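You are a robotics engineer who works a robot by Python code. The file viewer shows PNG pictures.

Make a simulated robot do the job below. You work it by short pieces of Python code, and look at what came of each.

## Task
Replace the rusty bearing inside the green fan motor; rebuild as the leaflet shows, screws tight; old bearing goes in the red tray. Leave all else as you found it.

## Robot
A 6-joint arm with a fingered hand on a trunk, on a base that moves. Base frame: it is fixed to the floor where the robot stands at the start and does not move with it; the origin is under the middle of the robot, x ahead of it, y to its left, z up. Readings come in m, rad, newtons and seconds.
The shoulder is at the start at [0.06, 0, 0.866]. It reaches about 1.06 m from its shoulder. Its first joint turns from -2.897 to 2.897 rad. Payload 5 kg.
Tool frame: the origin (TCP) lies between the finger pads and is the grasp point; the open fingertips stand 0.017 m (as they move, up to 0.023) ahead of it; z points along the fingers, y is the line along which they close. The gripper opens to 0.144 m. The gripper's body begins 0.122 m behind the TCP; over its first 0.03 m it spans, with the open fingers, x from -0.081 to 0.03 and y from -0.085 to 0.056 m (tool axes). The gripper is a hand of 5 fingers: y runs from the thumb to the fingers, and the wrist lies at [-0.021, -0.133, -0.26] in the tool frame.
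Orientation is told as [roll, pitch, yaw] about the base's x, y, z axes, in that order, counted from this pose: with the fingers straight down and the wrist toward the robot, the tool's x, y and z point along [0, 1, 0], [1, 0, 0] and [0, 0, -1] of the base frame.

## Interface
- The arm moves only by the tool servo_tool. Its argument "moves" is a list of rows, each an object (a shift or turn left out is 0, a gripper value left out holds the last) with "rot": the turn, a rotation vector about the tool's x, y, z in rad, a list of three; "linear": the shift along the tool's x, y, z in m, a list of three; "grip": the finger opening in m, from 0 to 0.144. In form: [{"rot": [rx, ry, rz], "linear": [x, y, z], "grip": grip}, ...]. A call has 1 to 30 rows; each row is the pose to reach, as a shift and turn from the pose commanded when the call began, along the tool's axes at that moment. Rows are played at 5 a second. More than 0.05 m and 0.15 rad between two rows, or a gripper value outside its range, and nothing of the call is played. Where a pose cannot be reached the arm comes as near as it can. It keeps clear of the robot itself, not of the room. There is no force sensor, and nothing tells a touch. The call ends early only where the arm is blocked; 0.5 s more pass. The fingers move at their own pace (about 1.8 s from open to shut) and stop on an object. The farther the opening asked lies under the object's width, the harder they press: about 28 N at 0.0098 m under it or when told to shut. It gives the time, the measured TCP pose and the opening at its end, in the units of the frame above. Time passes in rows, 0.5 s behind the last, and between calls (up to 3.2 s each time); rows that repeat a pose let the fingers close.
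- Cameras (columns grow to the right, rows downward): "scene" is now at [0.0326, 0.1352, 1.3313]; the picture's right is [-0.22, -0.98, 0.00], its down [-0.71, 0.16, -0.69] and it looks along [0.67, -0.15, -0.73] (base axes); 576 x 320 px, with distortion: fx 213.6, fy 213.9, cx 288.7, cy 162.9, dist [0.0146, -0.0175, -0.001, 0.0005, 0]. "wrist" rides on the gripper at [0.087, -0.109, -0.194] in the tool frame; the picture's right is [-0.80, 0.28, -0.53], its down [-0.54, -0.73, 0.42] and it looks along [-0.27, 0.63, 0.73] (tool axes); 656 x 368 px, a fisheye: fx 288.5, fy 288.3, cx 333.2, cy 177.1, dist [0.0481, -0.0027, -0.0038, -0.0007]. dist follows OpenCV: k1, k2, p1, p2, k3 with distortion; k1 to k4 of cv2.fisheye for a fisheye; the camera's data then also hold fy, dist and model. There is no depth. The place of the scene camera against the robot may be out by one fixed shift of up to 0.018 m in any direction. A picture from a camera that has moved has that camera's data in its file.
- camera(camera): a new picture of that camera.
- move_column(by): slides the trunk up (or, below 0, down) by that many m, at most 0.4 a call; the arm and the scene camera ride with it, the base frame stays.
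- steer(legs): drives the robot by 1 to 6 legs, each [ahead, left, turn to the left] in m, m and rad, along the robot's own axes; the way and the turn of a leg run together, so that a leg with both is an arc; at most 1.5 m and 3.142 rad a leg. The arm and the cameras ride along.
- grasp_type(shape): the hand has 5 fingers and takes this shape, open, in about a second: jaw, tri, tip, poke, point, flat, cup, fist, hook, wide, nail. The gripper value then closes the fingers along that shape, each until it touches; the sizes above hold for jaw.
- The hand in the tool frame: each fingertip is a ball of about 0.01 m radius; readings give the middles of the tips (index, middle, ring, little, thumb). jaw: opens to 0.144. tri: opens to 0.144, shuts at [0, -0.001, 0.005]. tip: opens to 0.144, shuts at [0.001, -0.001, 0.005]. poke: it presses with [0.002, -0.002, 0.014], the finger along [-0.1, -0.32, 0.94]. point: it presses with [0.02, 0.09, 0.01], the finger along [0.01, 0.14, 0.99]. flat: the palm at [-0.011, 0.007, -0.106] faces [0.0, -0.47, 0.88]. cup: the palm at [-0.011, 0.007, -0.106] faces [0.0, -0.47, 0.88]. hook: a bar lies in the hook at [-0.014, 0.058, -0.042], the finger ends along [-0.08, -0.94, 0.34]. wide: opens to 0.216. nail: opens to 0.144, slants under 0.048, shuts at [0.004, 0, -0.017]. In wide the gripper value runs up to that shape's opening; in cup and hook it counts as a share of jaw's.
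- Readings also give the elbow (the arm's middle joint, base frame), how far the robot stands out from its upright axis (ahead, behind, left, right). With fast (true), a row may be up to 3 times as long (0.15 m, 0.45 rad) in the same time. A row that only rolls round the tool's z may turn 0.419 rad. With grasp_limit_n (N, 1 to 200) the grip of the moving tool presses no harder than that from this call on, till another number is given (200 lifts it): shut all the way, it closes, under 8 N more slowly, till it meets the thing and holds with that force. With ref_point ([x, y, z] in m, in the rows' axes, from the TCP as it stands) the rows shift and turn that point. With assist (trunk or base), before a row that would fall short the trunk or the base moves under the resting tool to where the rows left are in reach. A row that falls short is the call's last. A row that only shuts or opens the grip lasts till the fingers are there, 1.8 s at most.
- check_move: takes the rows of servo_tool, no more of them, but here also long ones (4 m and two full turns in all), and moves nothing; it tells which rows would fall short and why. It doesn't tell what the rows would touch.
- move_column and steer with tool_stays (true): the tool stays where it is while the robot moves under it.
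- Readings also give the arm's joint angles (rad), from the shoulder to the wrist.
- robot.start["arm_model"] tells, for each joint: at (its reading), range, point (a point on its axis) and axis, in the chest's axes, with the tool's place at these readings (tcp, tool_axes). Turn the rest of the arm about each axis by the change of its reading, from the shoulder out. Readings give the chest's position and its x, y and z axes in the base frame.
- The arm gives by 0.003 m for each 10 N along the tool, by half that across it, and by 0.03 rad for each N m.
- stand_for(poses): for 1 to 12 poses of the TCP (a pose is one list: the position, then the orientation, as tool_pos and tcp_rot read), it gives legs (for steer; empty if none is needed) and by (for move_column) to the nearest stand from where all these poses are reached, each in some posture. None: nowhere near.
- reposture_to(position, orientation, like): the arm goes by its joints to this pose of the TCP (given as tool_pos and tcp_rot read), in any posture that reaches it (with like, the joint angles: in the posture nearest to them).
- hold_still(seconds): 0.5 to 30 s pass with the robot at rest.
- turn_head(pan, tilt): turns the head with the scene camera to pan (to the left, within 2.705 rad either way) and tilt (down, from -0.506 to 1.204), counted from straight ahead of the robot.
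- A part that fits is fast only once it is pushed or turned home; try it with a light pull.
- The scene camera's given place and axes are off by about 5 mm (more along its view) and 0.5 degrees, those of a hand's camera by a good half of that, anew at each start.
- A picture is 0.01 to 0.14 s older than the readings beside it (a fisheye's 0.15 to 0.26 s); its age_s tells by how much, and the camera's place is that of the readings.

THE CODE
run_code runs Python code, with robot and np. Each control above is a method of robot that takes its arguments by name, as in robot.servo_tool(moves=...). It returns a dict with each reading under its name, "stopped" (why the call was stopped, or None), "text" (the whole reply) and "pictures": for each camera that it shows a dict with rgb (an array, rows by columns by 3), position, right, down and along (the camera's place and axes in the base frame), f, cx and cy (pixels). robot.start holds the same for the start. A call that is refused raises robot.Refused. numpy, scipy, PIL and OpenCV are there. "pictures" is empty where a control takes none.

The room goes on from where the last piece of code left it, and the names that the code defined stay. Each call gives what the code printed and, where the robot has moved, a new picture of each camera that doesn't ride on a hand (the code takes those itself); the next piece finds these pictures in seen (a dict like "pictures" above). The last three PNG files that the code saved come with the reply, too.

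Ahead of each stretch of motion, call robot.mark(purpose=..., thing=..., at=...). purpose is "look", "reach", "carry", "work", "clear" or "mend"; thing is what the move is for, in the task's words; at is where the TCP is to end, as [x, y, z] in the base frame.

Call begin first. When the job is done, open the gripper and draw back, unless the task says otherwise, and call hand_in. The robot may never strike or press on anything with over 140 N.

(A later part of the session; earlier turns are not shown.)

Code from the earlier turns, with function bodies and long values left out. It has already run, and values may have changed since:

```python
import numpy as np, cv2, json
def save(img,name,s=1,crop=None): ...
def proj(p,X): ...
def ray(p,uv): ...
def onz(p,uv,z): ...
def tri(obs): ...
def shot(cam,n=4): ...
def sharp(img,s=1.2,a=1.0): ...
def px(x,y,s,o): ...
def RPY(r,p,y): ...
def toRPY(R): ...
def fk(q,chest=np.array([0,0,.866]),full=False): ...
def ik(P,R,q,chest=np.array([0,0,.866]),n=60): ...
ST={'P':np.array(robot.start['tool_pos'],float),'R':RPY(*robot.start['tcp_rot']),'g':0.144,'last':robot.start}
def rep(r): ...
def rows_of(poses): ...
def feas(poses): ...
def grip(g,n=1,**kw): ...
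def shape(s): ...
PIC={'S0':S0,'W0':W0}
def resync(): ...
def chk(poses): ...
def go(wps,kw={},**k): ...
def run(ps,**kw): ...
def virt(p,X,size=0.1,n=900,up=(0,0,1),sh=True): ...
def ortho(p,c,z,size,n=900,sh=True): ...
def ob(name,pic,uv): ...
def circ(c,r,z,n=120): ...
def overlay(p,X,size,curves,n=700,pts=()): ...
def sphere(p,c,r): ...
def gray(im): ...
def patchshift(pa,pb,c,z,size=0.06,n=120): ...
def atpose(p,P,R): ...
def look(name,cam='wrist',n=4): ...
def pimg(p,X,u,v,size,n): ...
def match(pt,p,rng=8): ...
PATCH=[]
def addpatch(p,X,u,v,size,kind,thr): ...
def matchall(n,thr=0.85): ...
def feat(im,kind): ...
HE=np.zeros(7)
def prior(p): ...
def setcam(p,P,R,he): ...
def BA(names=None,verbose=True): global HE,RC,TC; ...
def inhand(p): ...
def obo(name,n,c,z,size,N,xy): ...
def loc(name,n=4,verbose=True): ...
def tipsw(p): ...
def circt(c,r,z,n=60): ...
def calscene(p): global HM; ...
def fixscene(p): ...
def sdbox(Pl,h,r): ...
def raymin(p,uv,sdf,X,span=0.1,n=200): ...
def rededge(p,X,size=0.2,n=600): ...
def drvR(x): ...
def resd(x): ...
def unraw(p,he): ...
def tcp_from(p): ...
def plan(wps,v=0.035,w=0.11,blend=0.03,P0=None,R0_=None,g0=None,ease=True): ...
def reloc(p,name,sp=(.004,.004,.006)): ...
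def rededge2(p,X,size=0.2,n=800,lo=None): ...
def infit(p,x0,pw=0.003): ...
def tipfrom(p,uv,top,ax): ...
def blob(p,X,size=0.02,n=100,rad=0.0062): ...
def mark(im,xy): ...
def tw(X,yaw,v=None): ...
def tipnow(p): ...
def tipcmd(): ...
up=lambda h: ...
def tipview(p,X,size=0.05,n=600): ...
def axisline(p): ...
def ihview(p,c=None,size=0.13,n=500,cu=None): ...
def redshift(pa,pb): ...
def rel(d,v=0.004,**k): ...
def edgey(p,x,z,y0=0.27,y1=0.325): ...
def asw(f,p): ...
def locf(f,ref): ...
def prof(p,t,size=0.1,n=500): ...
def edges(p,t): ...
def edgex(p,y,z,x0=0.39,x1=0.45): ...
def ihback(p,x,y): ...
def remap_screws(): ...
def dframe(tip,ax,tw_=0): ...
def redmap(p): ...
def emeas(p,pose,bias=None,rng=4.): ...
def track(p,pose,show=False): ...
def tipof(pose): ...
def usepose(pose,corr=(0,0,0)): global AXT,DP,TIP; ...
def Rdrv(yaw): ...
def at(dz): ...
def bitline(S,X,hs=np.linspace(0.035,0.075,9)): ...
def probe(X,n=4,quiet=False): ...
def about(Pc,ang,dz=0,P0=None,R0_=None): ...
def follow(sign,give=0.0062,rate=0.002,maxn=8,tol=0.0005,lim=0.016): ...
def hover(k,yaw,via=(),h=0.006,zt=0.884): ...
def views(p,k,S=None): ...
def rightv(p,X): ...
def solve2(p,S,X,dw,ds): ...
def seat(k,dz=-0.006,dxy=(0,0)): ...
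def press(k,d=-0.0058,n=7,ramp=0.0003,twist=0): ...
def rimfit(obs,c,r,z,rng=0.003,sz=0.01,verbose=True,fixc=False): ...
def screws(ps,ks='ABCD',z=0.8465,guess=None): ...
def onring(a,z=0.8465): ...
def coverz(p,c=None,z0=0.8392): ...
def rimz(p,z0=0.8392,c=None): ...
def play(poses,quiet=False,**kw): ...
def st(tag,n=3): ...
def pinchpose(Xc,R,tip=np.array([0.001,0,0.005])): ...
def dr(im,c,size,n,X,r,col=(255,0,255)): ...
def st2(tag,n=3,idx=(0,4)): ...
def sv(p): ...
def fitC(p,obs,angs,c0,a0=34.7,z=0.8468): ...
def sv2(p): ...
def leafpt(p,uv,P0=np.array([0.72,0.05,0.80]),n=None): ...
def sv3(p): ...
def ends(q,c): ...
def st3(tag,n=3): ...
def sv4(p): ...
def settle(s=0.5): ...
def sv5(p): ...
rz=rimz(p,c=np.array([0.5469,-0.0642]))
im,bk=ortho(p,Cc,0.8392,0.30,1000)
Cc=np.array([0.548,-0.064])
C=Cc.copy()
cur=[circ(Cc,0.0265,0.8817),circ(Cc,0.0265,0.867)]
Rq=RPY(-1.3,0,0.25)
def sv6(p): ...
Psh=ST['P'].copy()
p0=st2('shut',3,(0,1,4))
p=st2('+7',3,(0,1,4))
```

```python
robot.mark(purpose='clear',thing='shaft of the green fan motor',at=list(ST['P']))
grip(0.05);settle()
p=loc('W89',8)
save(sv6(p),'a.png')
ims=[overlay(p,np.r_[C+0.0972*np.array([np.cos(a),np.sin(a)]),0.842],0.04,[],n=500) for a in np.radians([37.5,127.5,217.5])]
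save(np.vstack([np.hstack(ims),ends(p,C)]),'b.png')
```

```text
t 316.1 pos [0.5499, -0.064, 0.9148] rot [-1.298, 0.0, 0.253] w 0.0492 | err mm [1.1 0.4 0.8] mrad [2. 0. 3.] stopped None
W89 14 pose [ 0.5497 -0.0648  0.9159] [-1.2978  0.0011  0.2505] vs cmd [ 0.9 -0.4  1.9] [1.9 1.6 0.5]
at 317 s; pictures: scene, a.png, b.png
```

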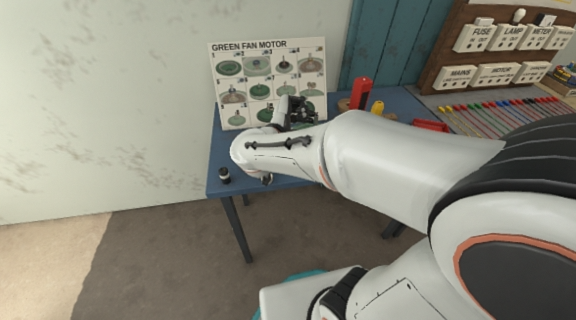

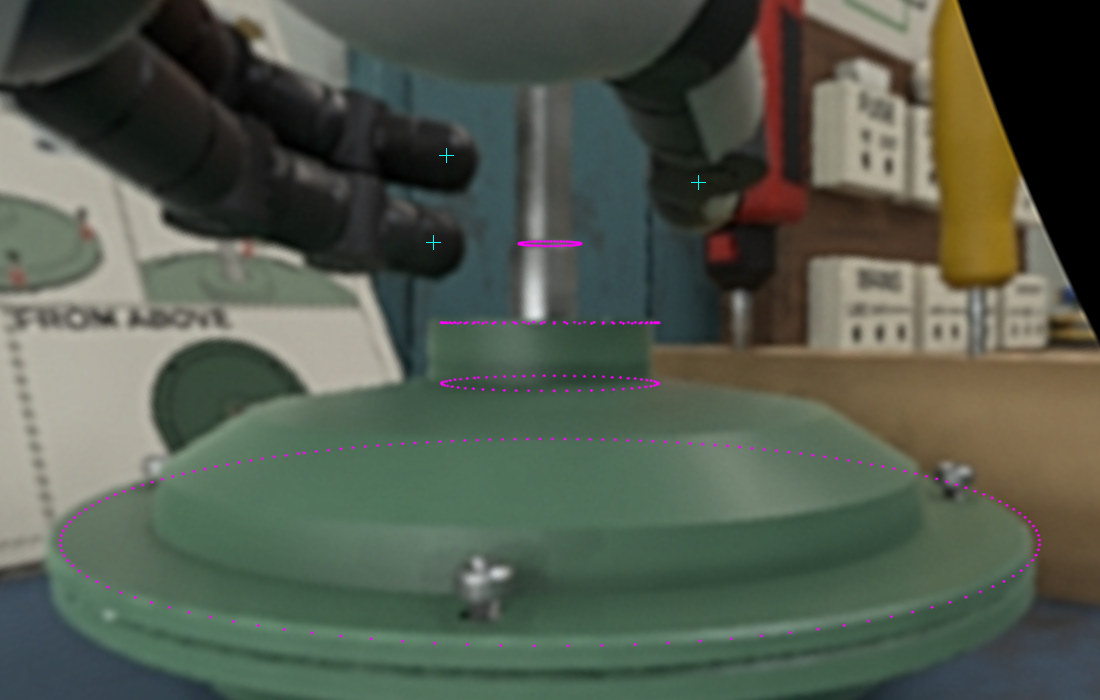

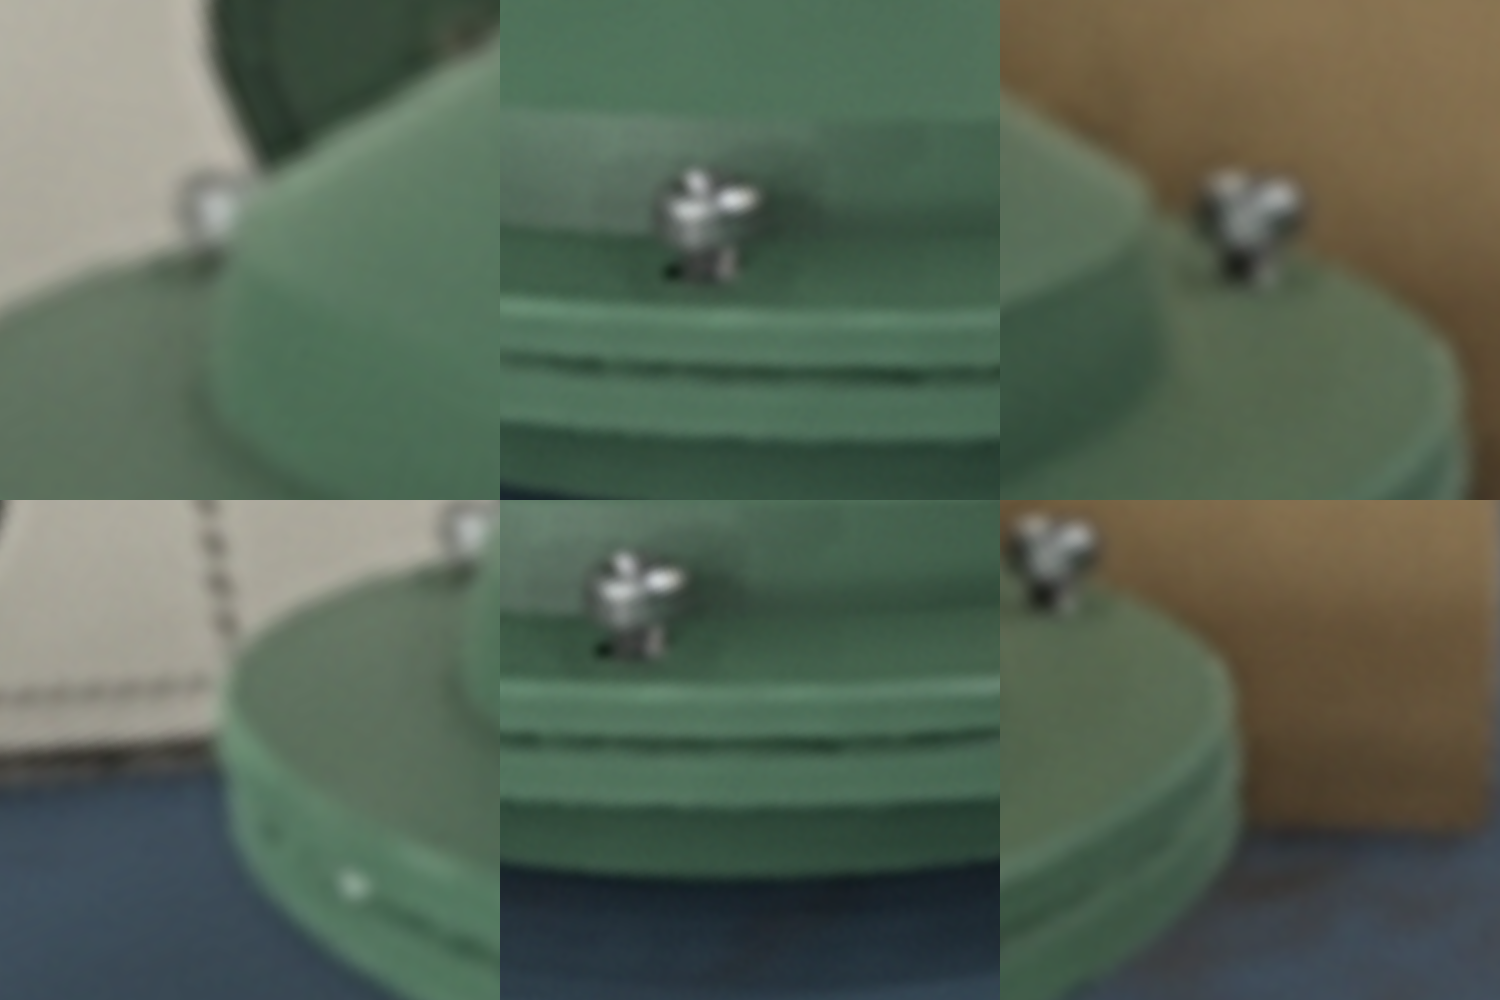

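```python
C=np.array([0.5478,-0.0622])
Ph=pinchpose(np.r_[C,0.9085],Rq,np.array([0,0,-0.010]))-np.array([0.0005,-0.0008,0.002]);print(Ph,ST['P'])
robot.mark(purpose='mend',thing='green fan motor, drawn clear of the driver block',at=list(Ph+np.array([0.007,0.087,0])))
go([(Ph,Rq,0.03)],v=0.008)
grip(0.0,quiet=True)
go([(Ph+np.array([0.002,0.04,0]),)],v=0.006);rep(settle())
p=st2('drag',3,(0,1,4));print(p['tips'][[0,1,4]].tolist())
Cn=C+[0.002,0.03]
save(overlay(p,[Cn[0],Cn[1],0.87],0.30,[circ(Cn,0.0265,0.8817),circ(Cn,0.1074,0.8392,300)],n=1100,pts=tipsw(p)[[0,1,4]]),'a.png')
```

```text
[ 0.5497 -0.0707  0.9038] [ 0.5488 -0.0644  0.914 ]
t 317.8 pos [0.5501, -0.0719, 0.9064] rot [-1.298, 0.002, 0.253] w 0.0299 | err mm [ 0.4 -1.2  2.6] mrad [1. 2. 3.] stopped None
t 321.5 pos [0.5511, -0.0372, 0.906] rot [-1.293, -0.005, 0.247] w 0.0001 | err mm [-0.6 -6.5  2.2] mrad [ 8. -3. -3.] stopped None
t 322.0 pos [0.5511, -0.0372, 0.906] rot [-1.293, -0.005, 0.247] w 0.0001 | err mm [-0.6 -6.5  2.2] mrad [ 8. -3. -3.] stopped None
   drag w 0.0001 give [ 0.  -6.6  2.6] drot [ 7. -5. -3.] tips-C [[12.2, 24.9], [1.9, 22.3], [7.5, 26.8]] z [0.8949 0.9201 0.9049]
[[0.0106, 0.008, 0.0051], [-0.0137, -0.0025, -0.0018], [0.0018, 0.004, -0.0005]]
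at 322 s; pictures: scene, a.png
```

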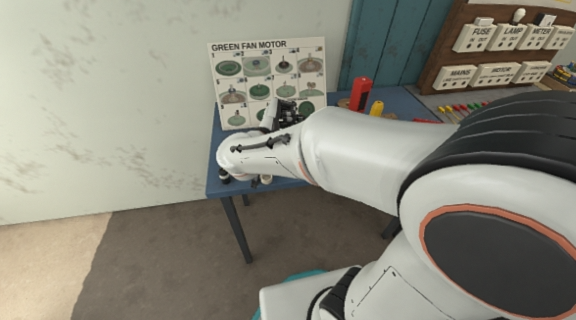

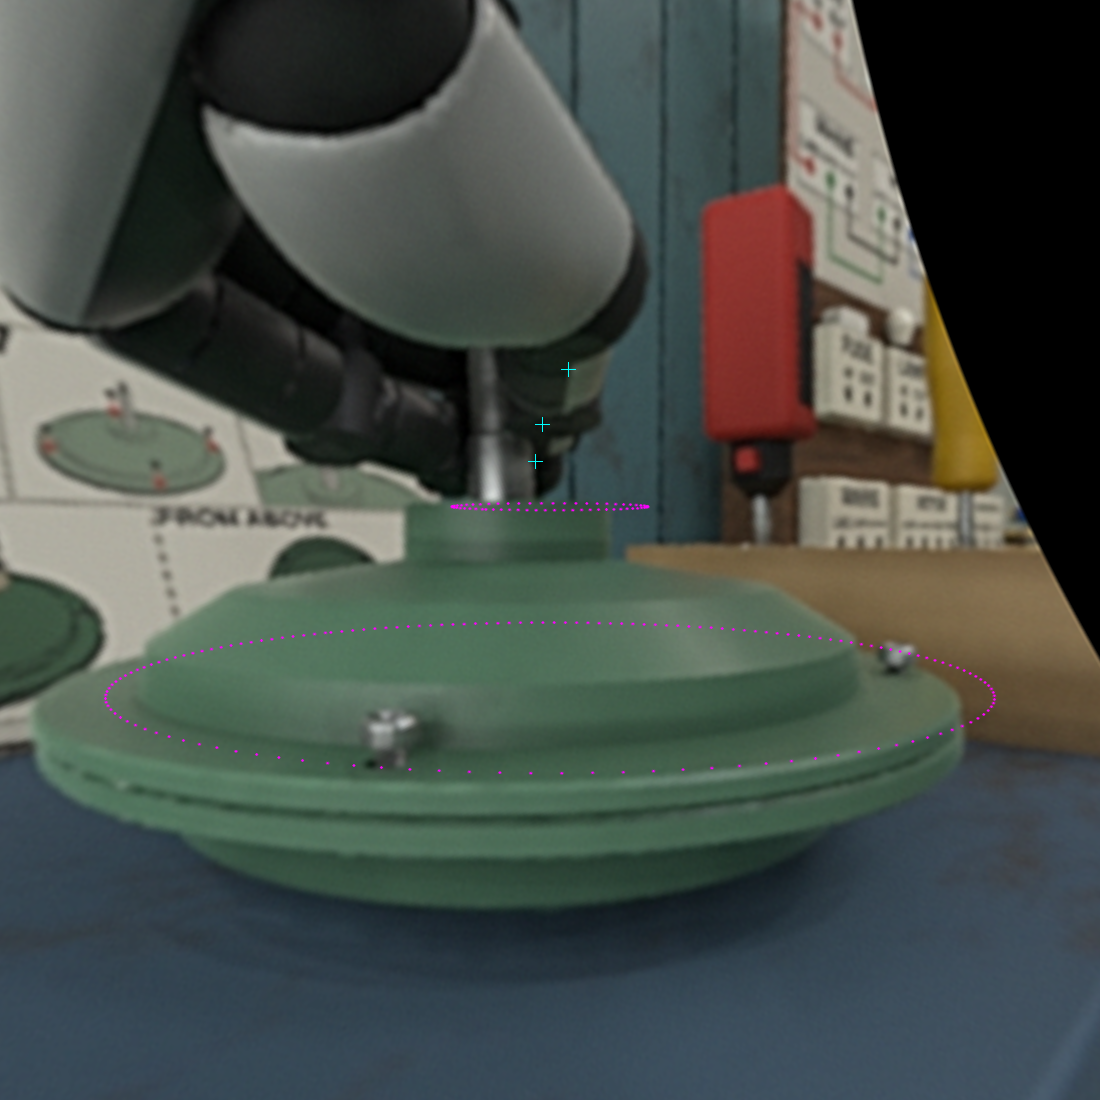

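```python
go([(ST['P']+np.array([0.001,0.036,0]),)],v=0.006)
go([(ST['P']+np.array([0.0,-0.005,0]),)],v=0.005)
robot.mark(purpose='clear',thing='shaft of the green fan motor',at=list(ST['P']))
grip(0.05);settle()
p=loc('W90',5)
Cn=np.array([0.554,0.018])
save(overlay(p,[Cn[0],Cn[1],0.87],0.30,[circ(Cn,0.0265,0.8817),circ(Cn,0.1074,0.8392,300)],n=1100,pts=tipsw(p)[[0,1,4]]),'a.png')
```

```text
t 324.0 pos [0.5524, -0.0019, 0.9067] rot [-1.298, -0.007, 0.247] w 0.0001 | err mm [-0.3 -7.2  2.9] mrad [ 4. -6. -3.] stopped None
t 324.7 pos [0.5538, -0.002, 0.9062] rot [-1.296, -0.006, 0.25] w 0.0001 | err mm [ 1.1 -2.3  2.4] mrad [ 5. -5.  0.] stopped None
t 326.5 pos [0.5526, -0.0012, 0.9057] rot [-1.298, 0.002, 0.254] w 0.0493 | err mm [-0.1 -1.5  1.9] mrad [1. 2. 4.] stopped None
W90 11 pose [ 0.5533 -0.0006  0.9061] [-1.3003 -0.0001  0.2509] vs cmd [ 0.6 -0.9  2.3] [-0.3 -0.2  0.9]
at 327 s; pictures: scene, a.png
```

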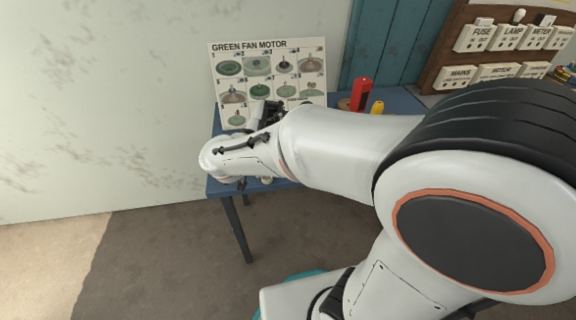

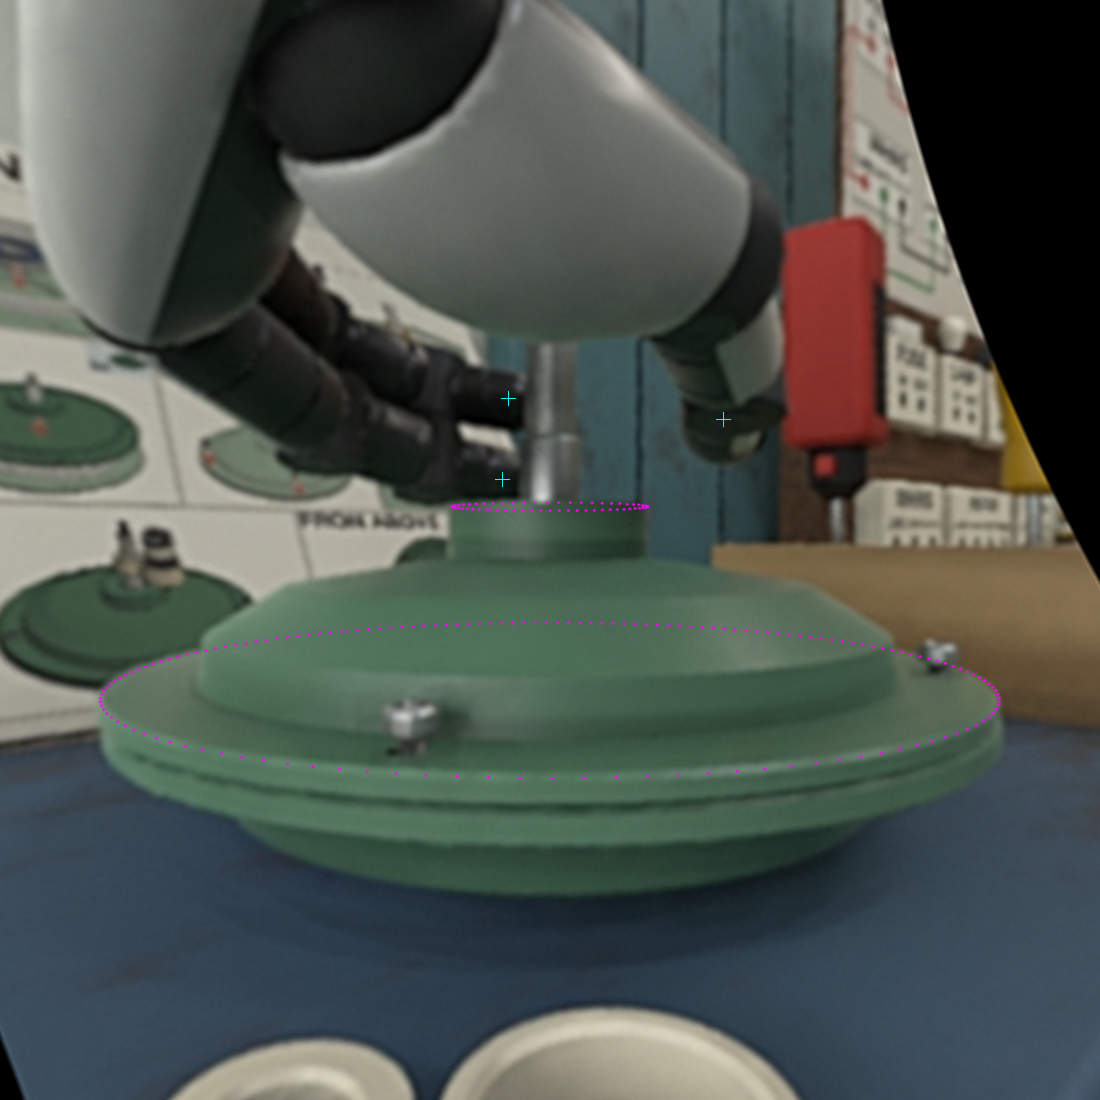

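```python
C=np.array([0.554,0.018]);AZ=np.radians(30.5)
def scr(k,z=0.8465): 
    a=AZ+{'D':0,'A':1,'B':2,'C':3}[k]*np.pi/2;return np.r_[C+0.0972*np.array([np.cos(a),np.sin(a)]),z]
RA=RPY(-0.1,0,AZ)
Xa=scr('A');print(Xa)
Pa=np.r_[Xa[:2],0.885]
robot.mark(purpose='reach',thing='near-left cover screw',at=[Xa[0],Xa[1],0.837])
go([(np.array([0.543,0.045,0.925]),RPY(-1.1,0,0.3)),(np.array([0.515,0.095,0.92]),RPY(-0.5,0,0.45),0.08),(Pa,RA,0.1)],v=0.022,w=0.13,blend=0.02)
shape('nail')
go([(Pa-up(0.015),RA,0.024)],v=0.003,ease=False);settle()
p=loc('W91',5);print(p['tips'])
save(p['rgb'],'a.png',2)
save(overlay(p,Xa+up(0.01),0.09,[],n=900,pts=[Xa]+list(tipsw(p)[[0,4]])),'b.png')
```

```text
[0.5047 0.1018 0.8465]
t 329.9 pos [0.504, 0.1016, 0.8875] rot [-0.1, 0.001, 0.529] w 0.1001 | err mm [-0.7 -0.2  2.5] mrad [-1.  1. -3.] stopped None
t 330.8 pos [0.5039, 0.1015, 0.8873] rot [-0.101, 0.001, 0.529] w 0.137 | err mm [-0.8 -0.3  2.3] mrad [-1.  0. -3.] stopped None
[[0.0013, 0.0802, 0.0041], [-0.0122, -0.007, -0.0616], [-0.0361, -0.0101, -0.0787], [-0.051, -0.0117, -0.0886], [0.0009, -0.0819, 0.0025]]
t 332.7 pos [0.5034, 0.1009, 0.8716] rot [-0.1, 0.003, 0.529] w 0.046 | err mm [-1.3 -0.9  1.6] mrad [-2.  3. -3.] stopped None
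W91 6 pose [0.5065 0.1008 0.8692] [-0.0998  0.0042  0.5326] vs cmd [ 1.8 -0.9 -0.8] [-2.   3.8  0.3]
[[ 0.0034  0.0229 -0.0158]
 [-0.0137 -0.0062 -0.0662]
 [-0.0361 -0.0101 -0.0787]
 [-0.051  -0.0117 -0.0886]
 [ 0.0032 -0.0253 -0.0174]]
at 333 s; pictures: scene, a.png, b.png
```

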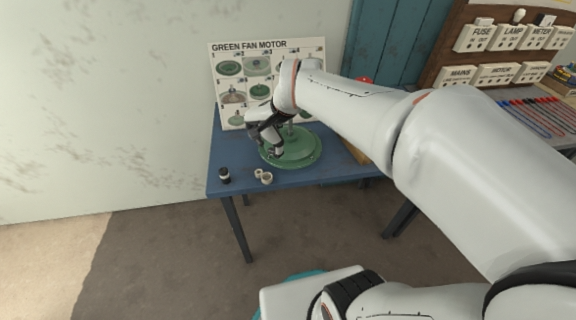

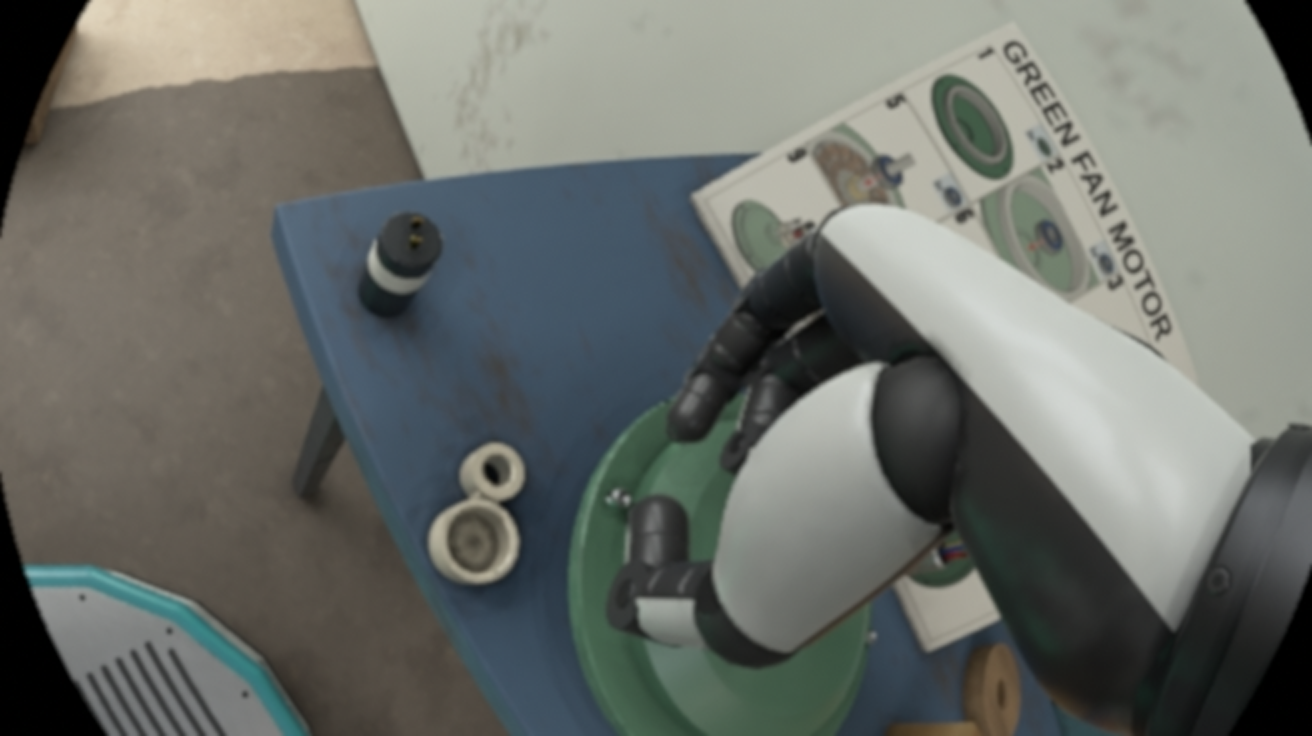

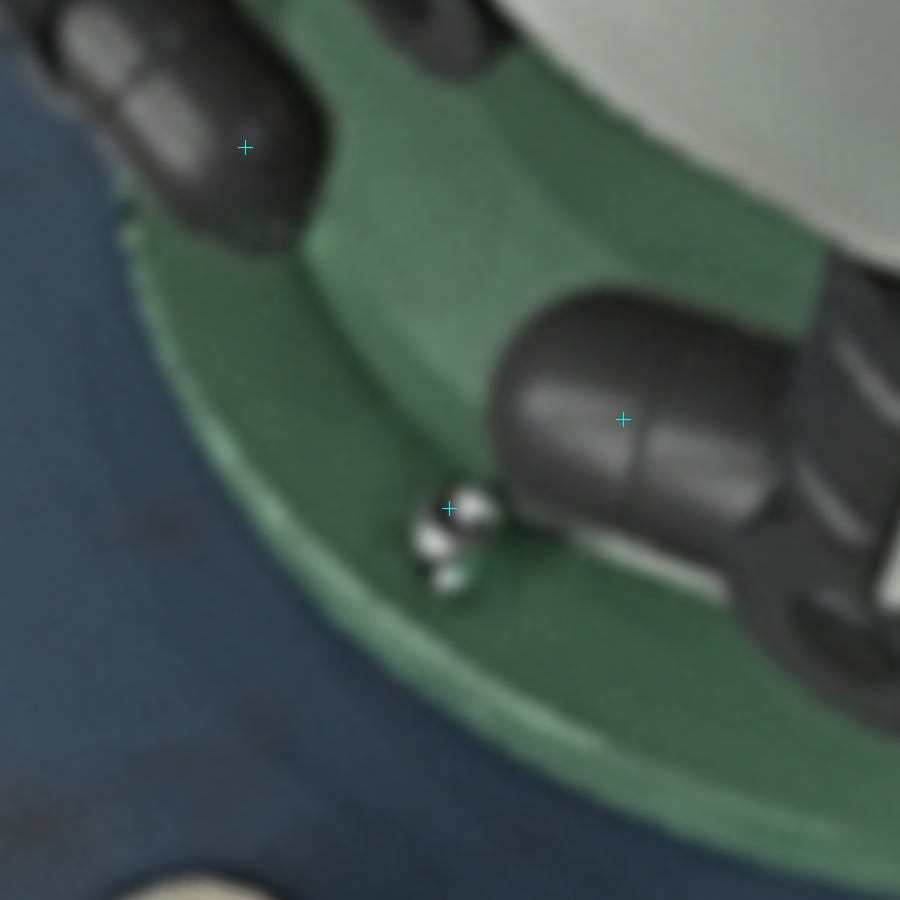

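```python
PATCH_OLD=list(PATCH)
PATCH[:]=[pt for pt in PATCH if not(pt['X'][2]<0.81 and np.linalg.norm(pt['X'][:2]-C)<0.13)]
p=loc('W91',8);print(p['raw'][0],p['tcp'],[(i,pt['X'].round(3).tolist()) for i,pt in enumerate(PATCH) if 'W91' in pt['obs']])
x=rimfit([(p,-60,40)],C,0.1074,0.8392,sz=1e-5)
Xs=blob(p,Xa);print(Xs)
save(overlay(p,Xa+up(0.0),0.2,[circ(C,0.1074,0.8392,400),circ(C,0.087,0.8392,400)],n=900,pts=[Xs]+list(tipsw(p)[[0,4]])),'b.png')
```

```text
W91 6 pose [0.5064 0.1008 0.8694] [-0.0996  0.0047  0.5328] vs cmd [ 1.8 -1.  -0.6] [-2.   4.3  0.5]
[0.5039 0.0991 0.8705] [0.5036 0.1008 0.8718] [(3, [0.804, 0.207, 0.935]), (8, [0.822, 0.166, 0.969]), (49, [0.687, 0.224, 0.8]), (52, [0.513, 0.199, 0.8]), (95, [0.504, 0.166, 0.8]), (96, [0.507, 0.183, 0.8])]
circle [0.5597 0.0147 0.1124 0.8392] 13 0.57
[0.5025 0.1016 0.8465]
at 333 s; pictures: b.png
```

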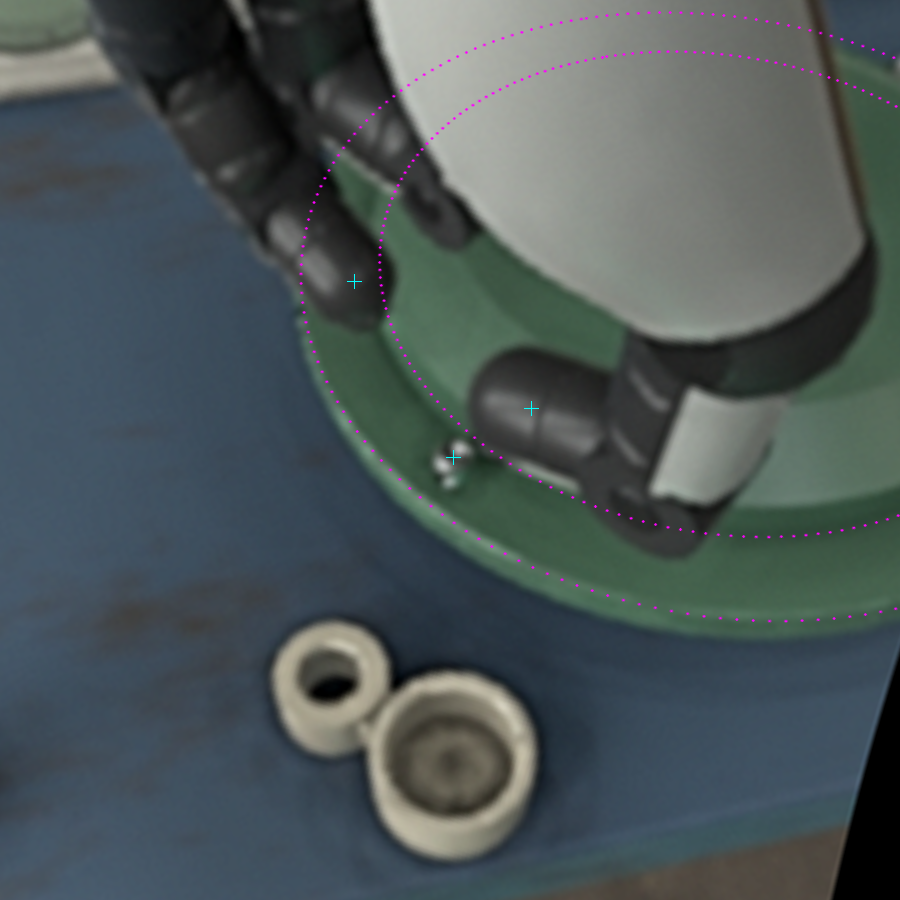

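```python
NP=np.array([0.004,0,-0.004])
def fkpose(p):
    P0,Rr=prior(p);setcam(p,P0,Rr,HE);p['pose']=(P0,Rr);return p
fkpose(p);Xs0=blob(p,Xs);print(Xs0,p['pose'][0])
err=p['pose'][0]-ST['P'];print(err)
Pn=np.r_[Xs0[:2],0.8392+0.008]-RA@NP-err
go([(Pn,RA,0.021)],v=0.007);settle()
q=fkpose(look('W92','wrist',6));print(q['pose'][0],q['tips'][[0,4]].tolist())
Xs1=blob(q,Xs0);print(Xs1, q['pose'][0]+q['pose'][1]@NP)
save(overlay(q,Xs1+up(0.005),0.07,[],n=900,pts=[Xs1,q['pose'][0]+q['pose'][1]@NP]+list(tipsw(q)[[0,4]])),'b.png')
```

```text
[0.5011 0.1006 0.8465] [0.5037 0.0999 0.8712]
[-0.0009 -0.0018  0.0012]
t 335.1 pos [0.5054, 0.0984, 0.8443] rot [-0.101, 0.001, 0.529] w 0.0216 | err mm [ 1.2 -0.2  1.8] mrad [-1.  0. -3.] stopped None
[0.5046 0.0975 0.8438] [[0.0043, 0.021, -0.0164], [0.0038, -0.0227, -0.0186]]
[0.5009 0.0976 0.8465] [0.5024 0.1013 0.8474]
at 336 s; pictures: scene, b.png
```

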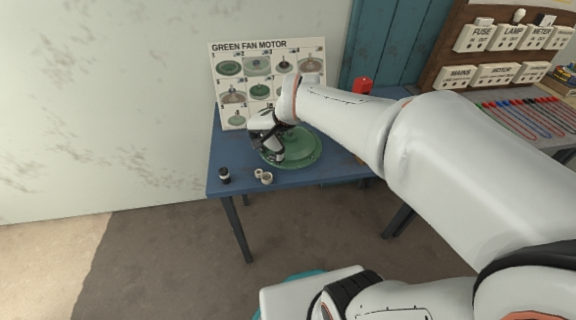

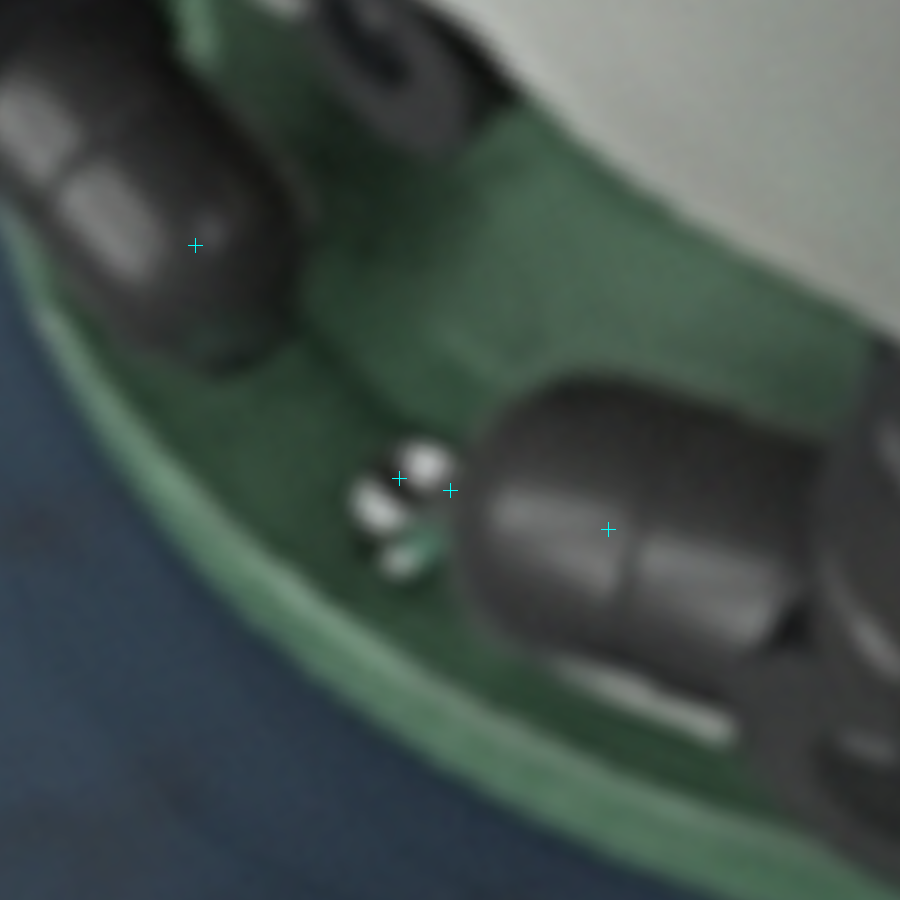

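```python
def down(first,step=0.002,n=3,base=None,thr=0.001):
    b=ST['last']['tool_pos'][2]-ST['P'][2] if base is None else base
    for i in range(n+1):
        r=go([(ST['P']-up(first if i==0 else step),)],v=0.004)
        g=r['tool_pos'][2]-ST['P'][2];t=np.array(r['fingertips'])[[0,4]];print('    give %.1f'%((g-b)*1000),t.tolist())
        if g-b>thr: return True
    return False
print(down(0.006));settle()
q=fkpose(look('W93','wrist',6));print(q['pose'][0],q['tips'][[0,4]].tolist())
def svs(q,X): return overlay(q,X+up(0.003),0.06,[],n=800,pts=[q['pose'][0]+q['pose'][1]@NP]+list(tipsw(q)[[0,4]]))
Xa=np.array([0.5022,0.1011,0.8465])
save(svs(q,Xa),'b.png')
```

```text
t 336.7 pos [0.5037, 0.0976, 0.8389] rot [-0.101, 0.001, 0.529] w 0.0216 | err mm [-0.5 -1.   2.4] mrad [-1.  0. -3.] stopped None
    give 0.5 [[0.0043, 0.021, -0.0164], [0.0038, -0.0227, -0.0186]]
t 337.2 pos [0.5046, 0.0975, 0.8363] rot [-0.101, 0.003, 0.529] w 0.0216 | err mm [ 0.4 -1.1  1.8] mrad [-2.  2. -3.] stopped None
    give -0.1 [[0.0043, 0.021, -0.0164], [0.0038, -0.0227, -0.0186]]
t 338.0 pos [0.5035, 0.0966, 0.835] rot [-0.101, 0.0, 0.529] w 0.022 | err mm [-0.7 -2.   2.5] mrad [-1. -1. -3.] stopped None
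    give 0.6 [[0.0043, 0.021, -0.0164], [0.0038, -0.0227, -0.0186]]
t 338.6 pos [0.5035, 0.0967, 0.8348] rot [-0.1, -0.002, 0.53] w 0.0224 | err mm [-0.7 -1.9  4.3] mrad [ 1. -2. -2.] stopped None
    give 2.4 [[0.0043, 0.021, -0.0164], [0.0038, -0.0227, -0.0186]]
True
[0.5039 0.0972 0.834 ] [[0.0043, 0.021, -0.0164], [0.0038, -0.0227, -0.0186]]
at 339 s; pictures: scene, b.png
```

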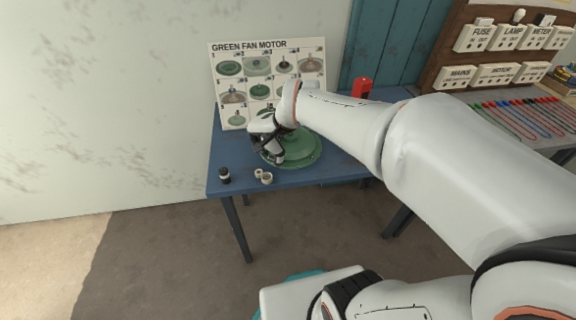

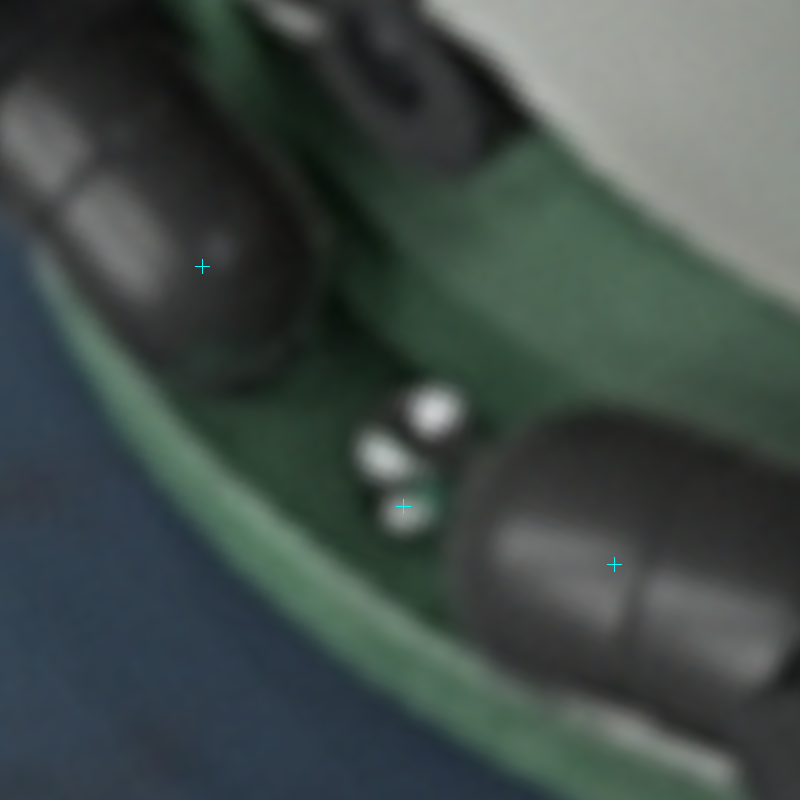

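```python
play([(ST['P']+up(0.0013),RA,0.018)],grasp_limit_n=5,quiet=True)
grip(0.0);settle()
q0=fkpose(look('W94','wrist',6));print(q0['pose'][0],q0['tips'][[0,4]].tolist(),ST['P'])
PA=ST['P'].copy()
robot.mark(purpose='work',thing='near-left cover screw',at=list(PA+up(0.015)))
rel([0,0,0.005],v=0.005);rep(settle())
q=fkpose(look('W95','wrist',6));print(q['pose'][0],q['tips'][[0,4]].tolist())
save(np.hstack([svs(q0,Xa),svs(q,Xa)]),'b.png')
```

```text
t 341.2 pos [0.5042, 0.0988, 0.8348] rot [-0.099, 0.001, 0.529] w 0.0035 | err mm [-0.   0.2  3. ] mrad [ 0.  1. -3.] stopped None
[0.5039 0.0986 0.8339] [[0.0048, 0.0098, -0.0167], [0.003, -0.0129, -0.0185]] [0.5042 0.0986 0.8318]
t 342.5 pos [0.5055, 0.0976, 0.8386] rot [-0.101, 0.001, 0.529] w 0.0015 | err mm [ 1.3 -1.   1.8] mrad [-1.  0. -3.] stopped None
t 343.0 pos [0.5056, 0.0975, 0.8386] rot [-0.101, 0.001, 0.529] w 0.0015 | err mm [ 1.4 -1.1  1.8] mrad [-1.  0. -3.] stopped None
[0.5051 0.0967 0.8385] [[0.0049, 0.01, -0.0158], [0.003, -0.0129, -0.0185]]
at 343 s; pictures: scene, b.png
```

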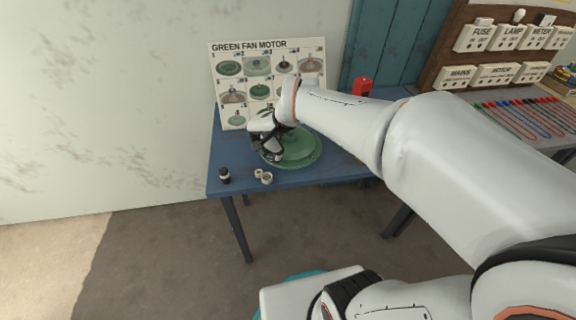

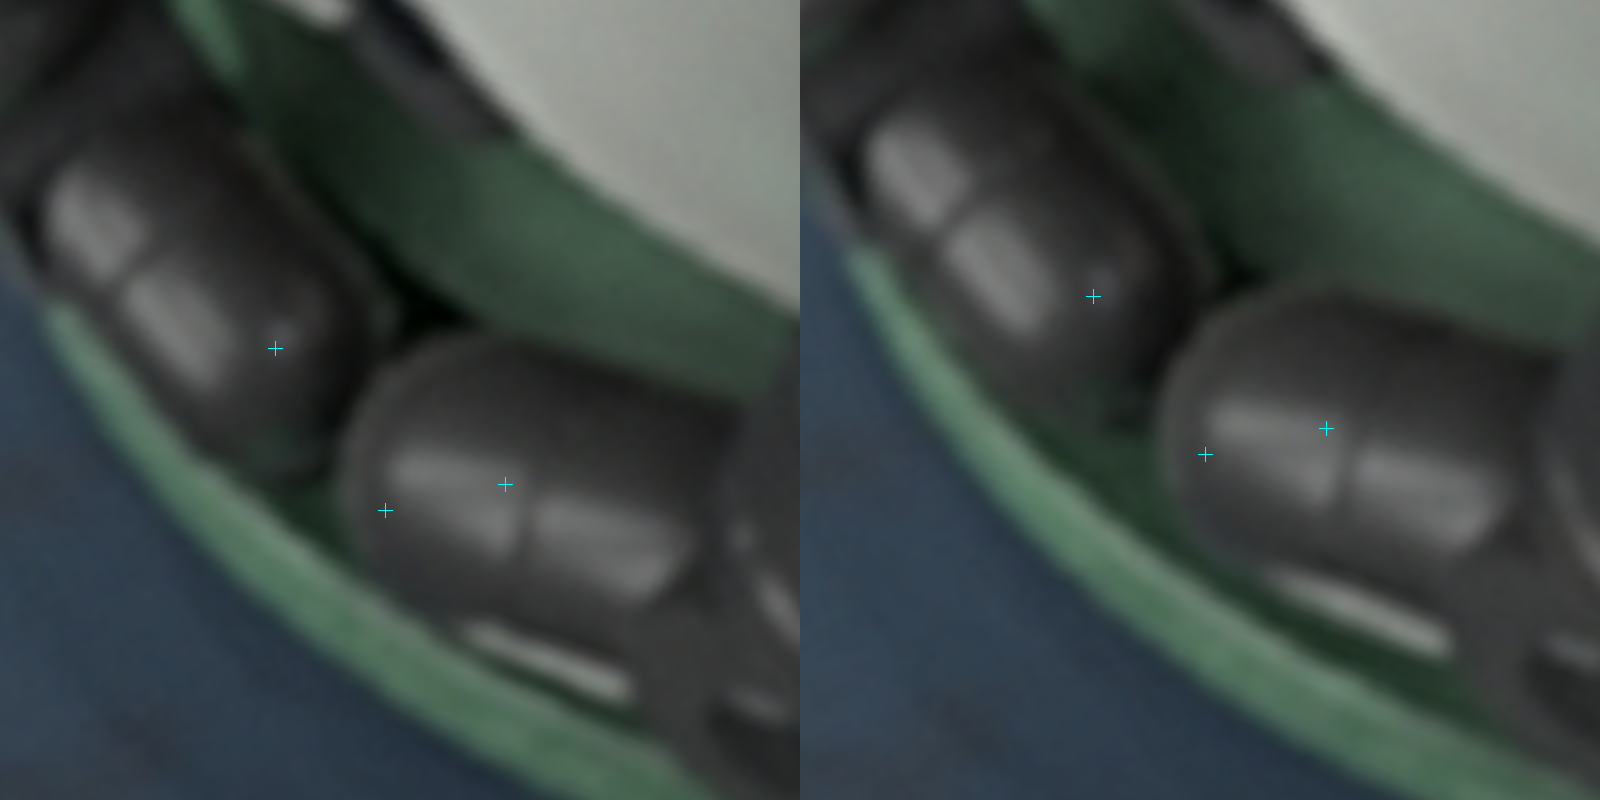

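```python
rel([0,0,0.018],v=0.007);rep(settle())
q=fkpose(look('W96','wrist',8));print(q['pose'][0],q['tips'][[0,4]].tolist())
save(overlay(q,Xa+up(0.006),0.07,[],n=1000,pts=[q['pose'][0]+q['pose'][1]@NP,np.r_[Xa[:2],0.8392]]),'b.png')
s=look('S96','scene',8);fixscene(s);save(virt(s,Xa+up(0.01),0.15,800)[0],'c.png')
```

```text
t 344.0 pos [0.5046, 0.0969, 0.8572] rot [-0.101, 0.001, 0.529] w 0.0015 | err mm [ 0.4 -1.7  2.4] mrad [-1.  0. -3.] stopped None
t 344.5 pos [0.5047, 0.0968, 0.857] rot [-0.101, 0.001, 0.529] w 0.0014 | err mm [ 0.5 -1.8  2.2] mrad [-1.  0. -3.] stopped None
[0.5049 0.0967 0.8569] [[0.0049, 0.01, -0.0158], [0.003, -0.0129, -0.0185]]
at 345 s; pictures: scene, b.png, c.png
```

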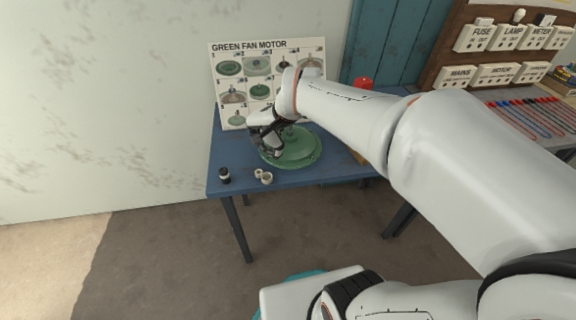

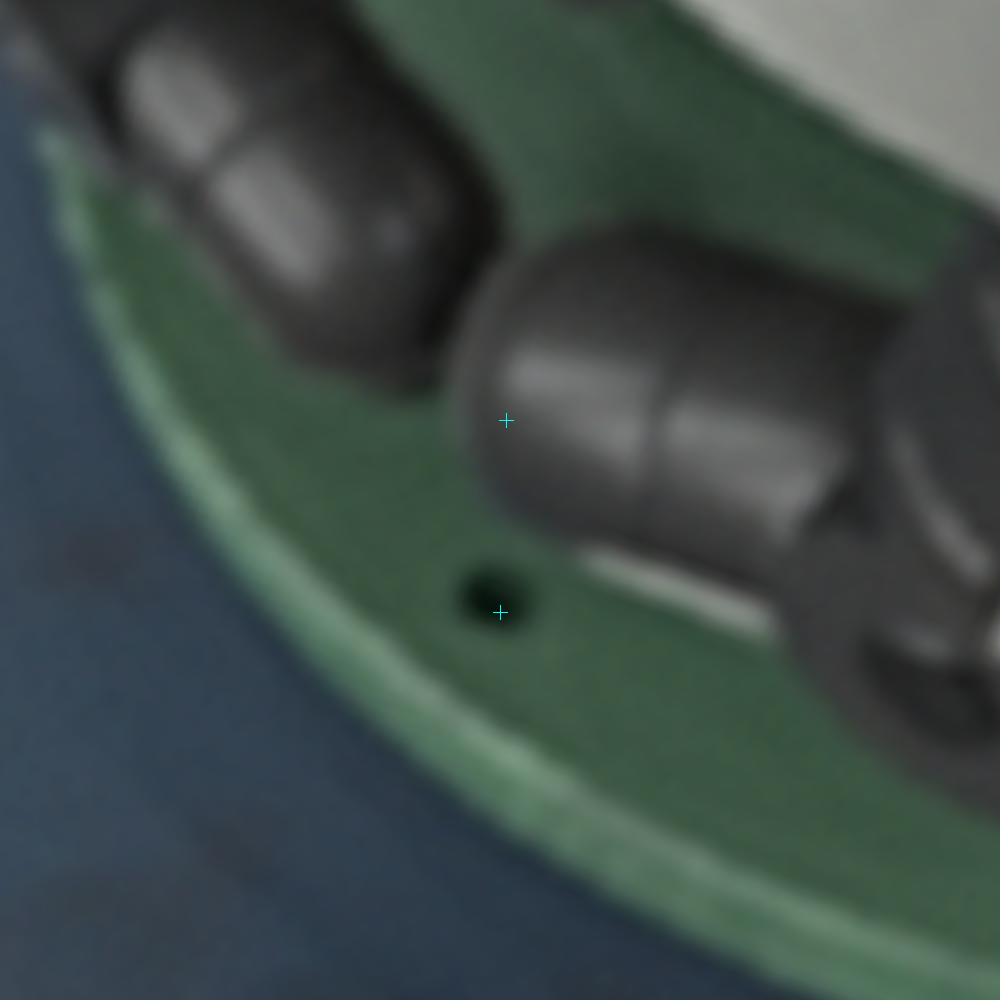

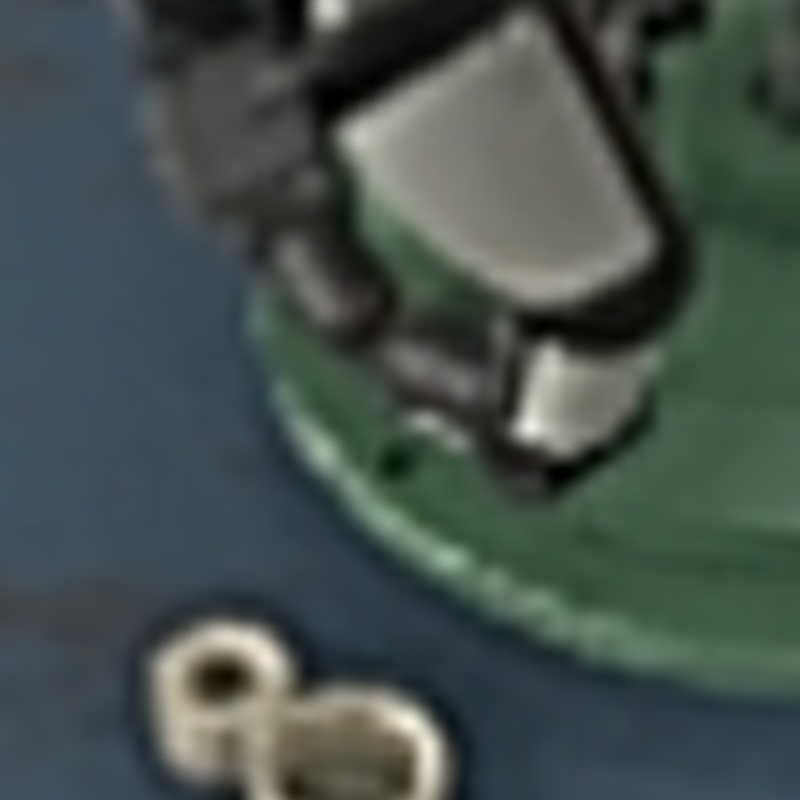

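```python
print(s['position'],s['along'])
for P_,yaw in (([0.26,0.11,1.25],1.2),([0.28,0.08,1.22],1.1),([0.24,0.10,1.26],1.4),([0.30,0.05,1.2],1.0)):
    R=RPY(-0.1,0,yaw);ps=plan([(ST['P']+np.array([-0.02,0,0.10]),RA),(np.array(P_),R)])
    f=feas(ps);print(P_,yaw,f[:3],f[3].round(2),len(ps),proj(s,np.array(P_))[0].round(),np.linalg.norm(np.array(P_)-s['position']).round(3),chk(ps)['text'][:200].replace('\n',' '))
```

```text
[0.0238 0.1395 1.3245] [ 0.6662 -0.1493 -0.7307]
[0.26, 0.11, 1.25] 1.2 (np.float64(4.064175400549024e-06), np.float64(0.05958466613593953), np.float64(0.18153307379789752)) [ 0.09 -0.46  0.    1.27 -0.38  2.54 -1.98] 16 [267.  41.] 0.249 would fall short: row 5, 6, 7, 8, 9, 10, 11, 12, 13, 14, 15, 16 (row 5: the arm would meet the robot's body; short by 0.014 m and 0.017 rad; another posture of the arm reaches the last pose; with assi
[0.28, 0.08, 1.22] 1.1 (np.float64(4.625732667473898e-06), np.float64(0.0664991893608111), np.float64(0.1842466689424902)) [ 0.23 -0.5   0.    1.4  -0.3   2.44 -1.99] 15 [291.  61.] 0.283 would fall short: row 5, 6, 7, 8, 9, 10, 11, 12, 13, 14, 15 (row 5: the arm would meet the robot's body; short by 0.014 m and 0.017 rad; the last pose is in reach with the trunk moved by -0.05 m; with
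[0.24, 0.1, 1.26] 1.4 (np.float64(0.5171450619414367), np.float64(0.006313076475339016), np.float64(2.311163056900276)) [-1.17  0.1   0.    0.03 -2.86  2.86 -3.  ] 17 [280.  36.] 0.229 would fall short: row 5, 6, 7, 8, 9, 10, 11, 12, 13, 14, 15, 16, 17 (row 5: the arm would meet the robot's body; short by 0.008 m and 0.017 rad; no clear posture reaches the last pose from here; it do
[0.3, 0.05, 1.2] 1.0 (np.float64(6.200561979972569e-06), np.float64(0.07337363957506723), np.float64(0.18932161279863902)) [ 0.35 -0.51  0.    1.47 -0.25  2.36 -1.98] 14 [309.  69.] 0.316 would fall short: row 5, 6, 7, 8, 9, 10, 11, 12, 13, 14 (row 5: the arm would meet the robot's body; short by 0.016 m and 0.017 rad; the last pose is in reach with the trunk moved by -0.05 m; with ass
at 345 s; pictures: scene
```

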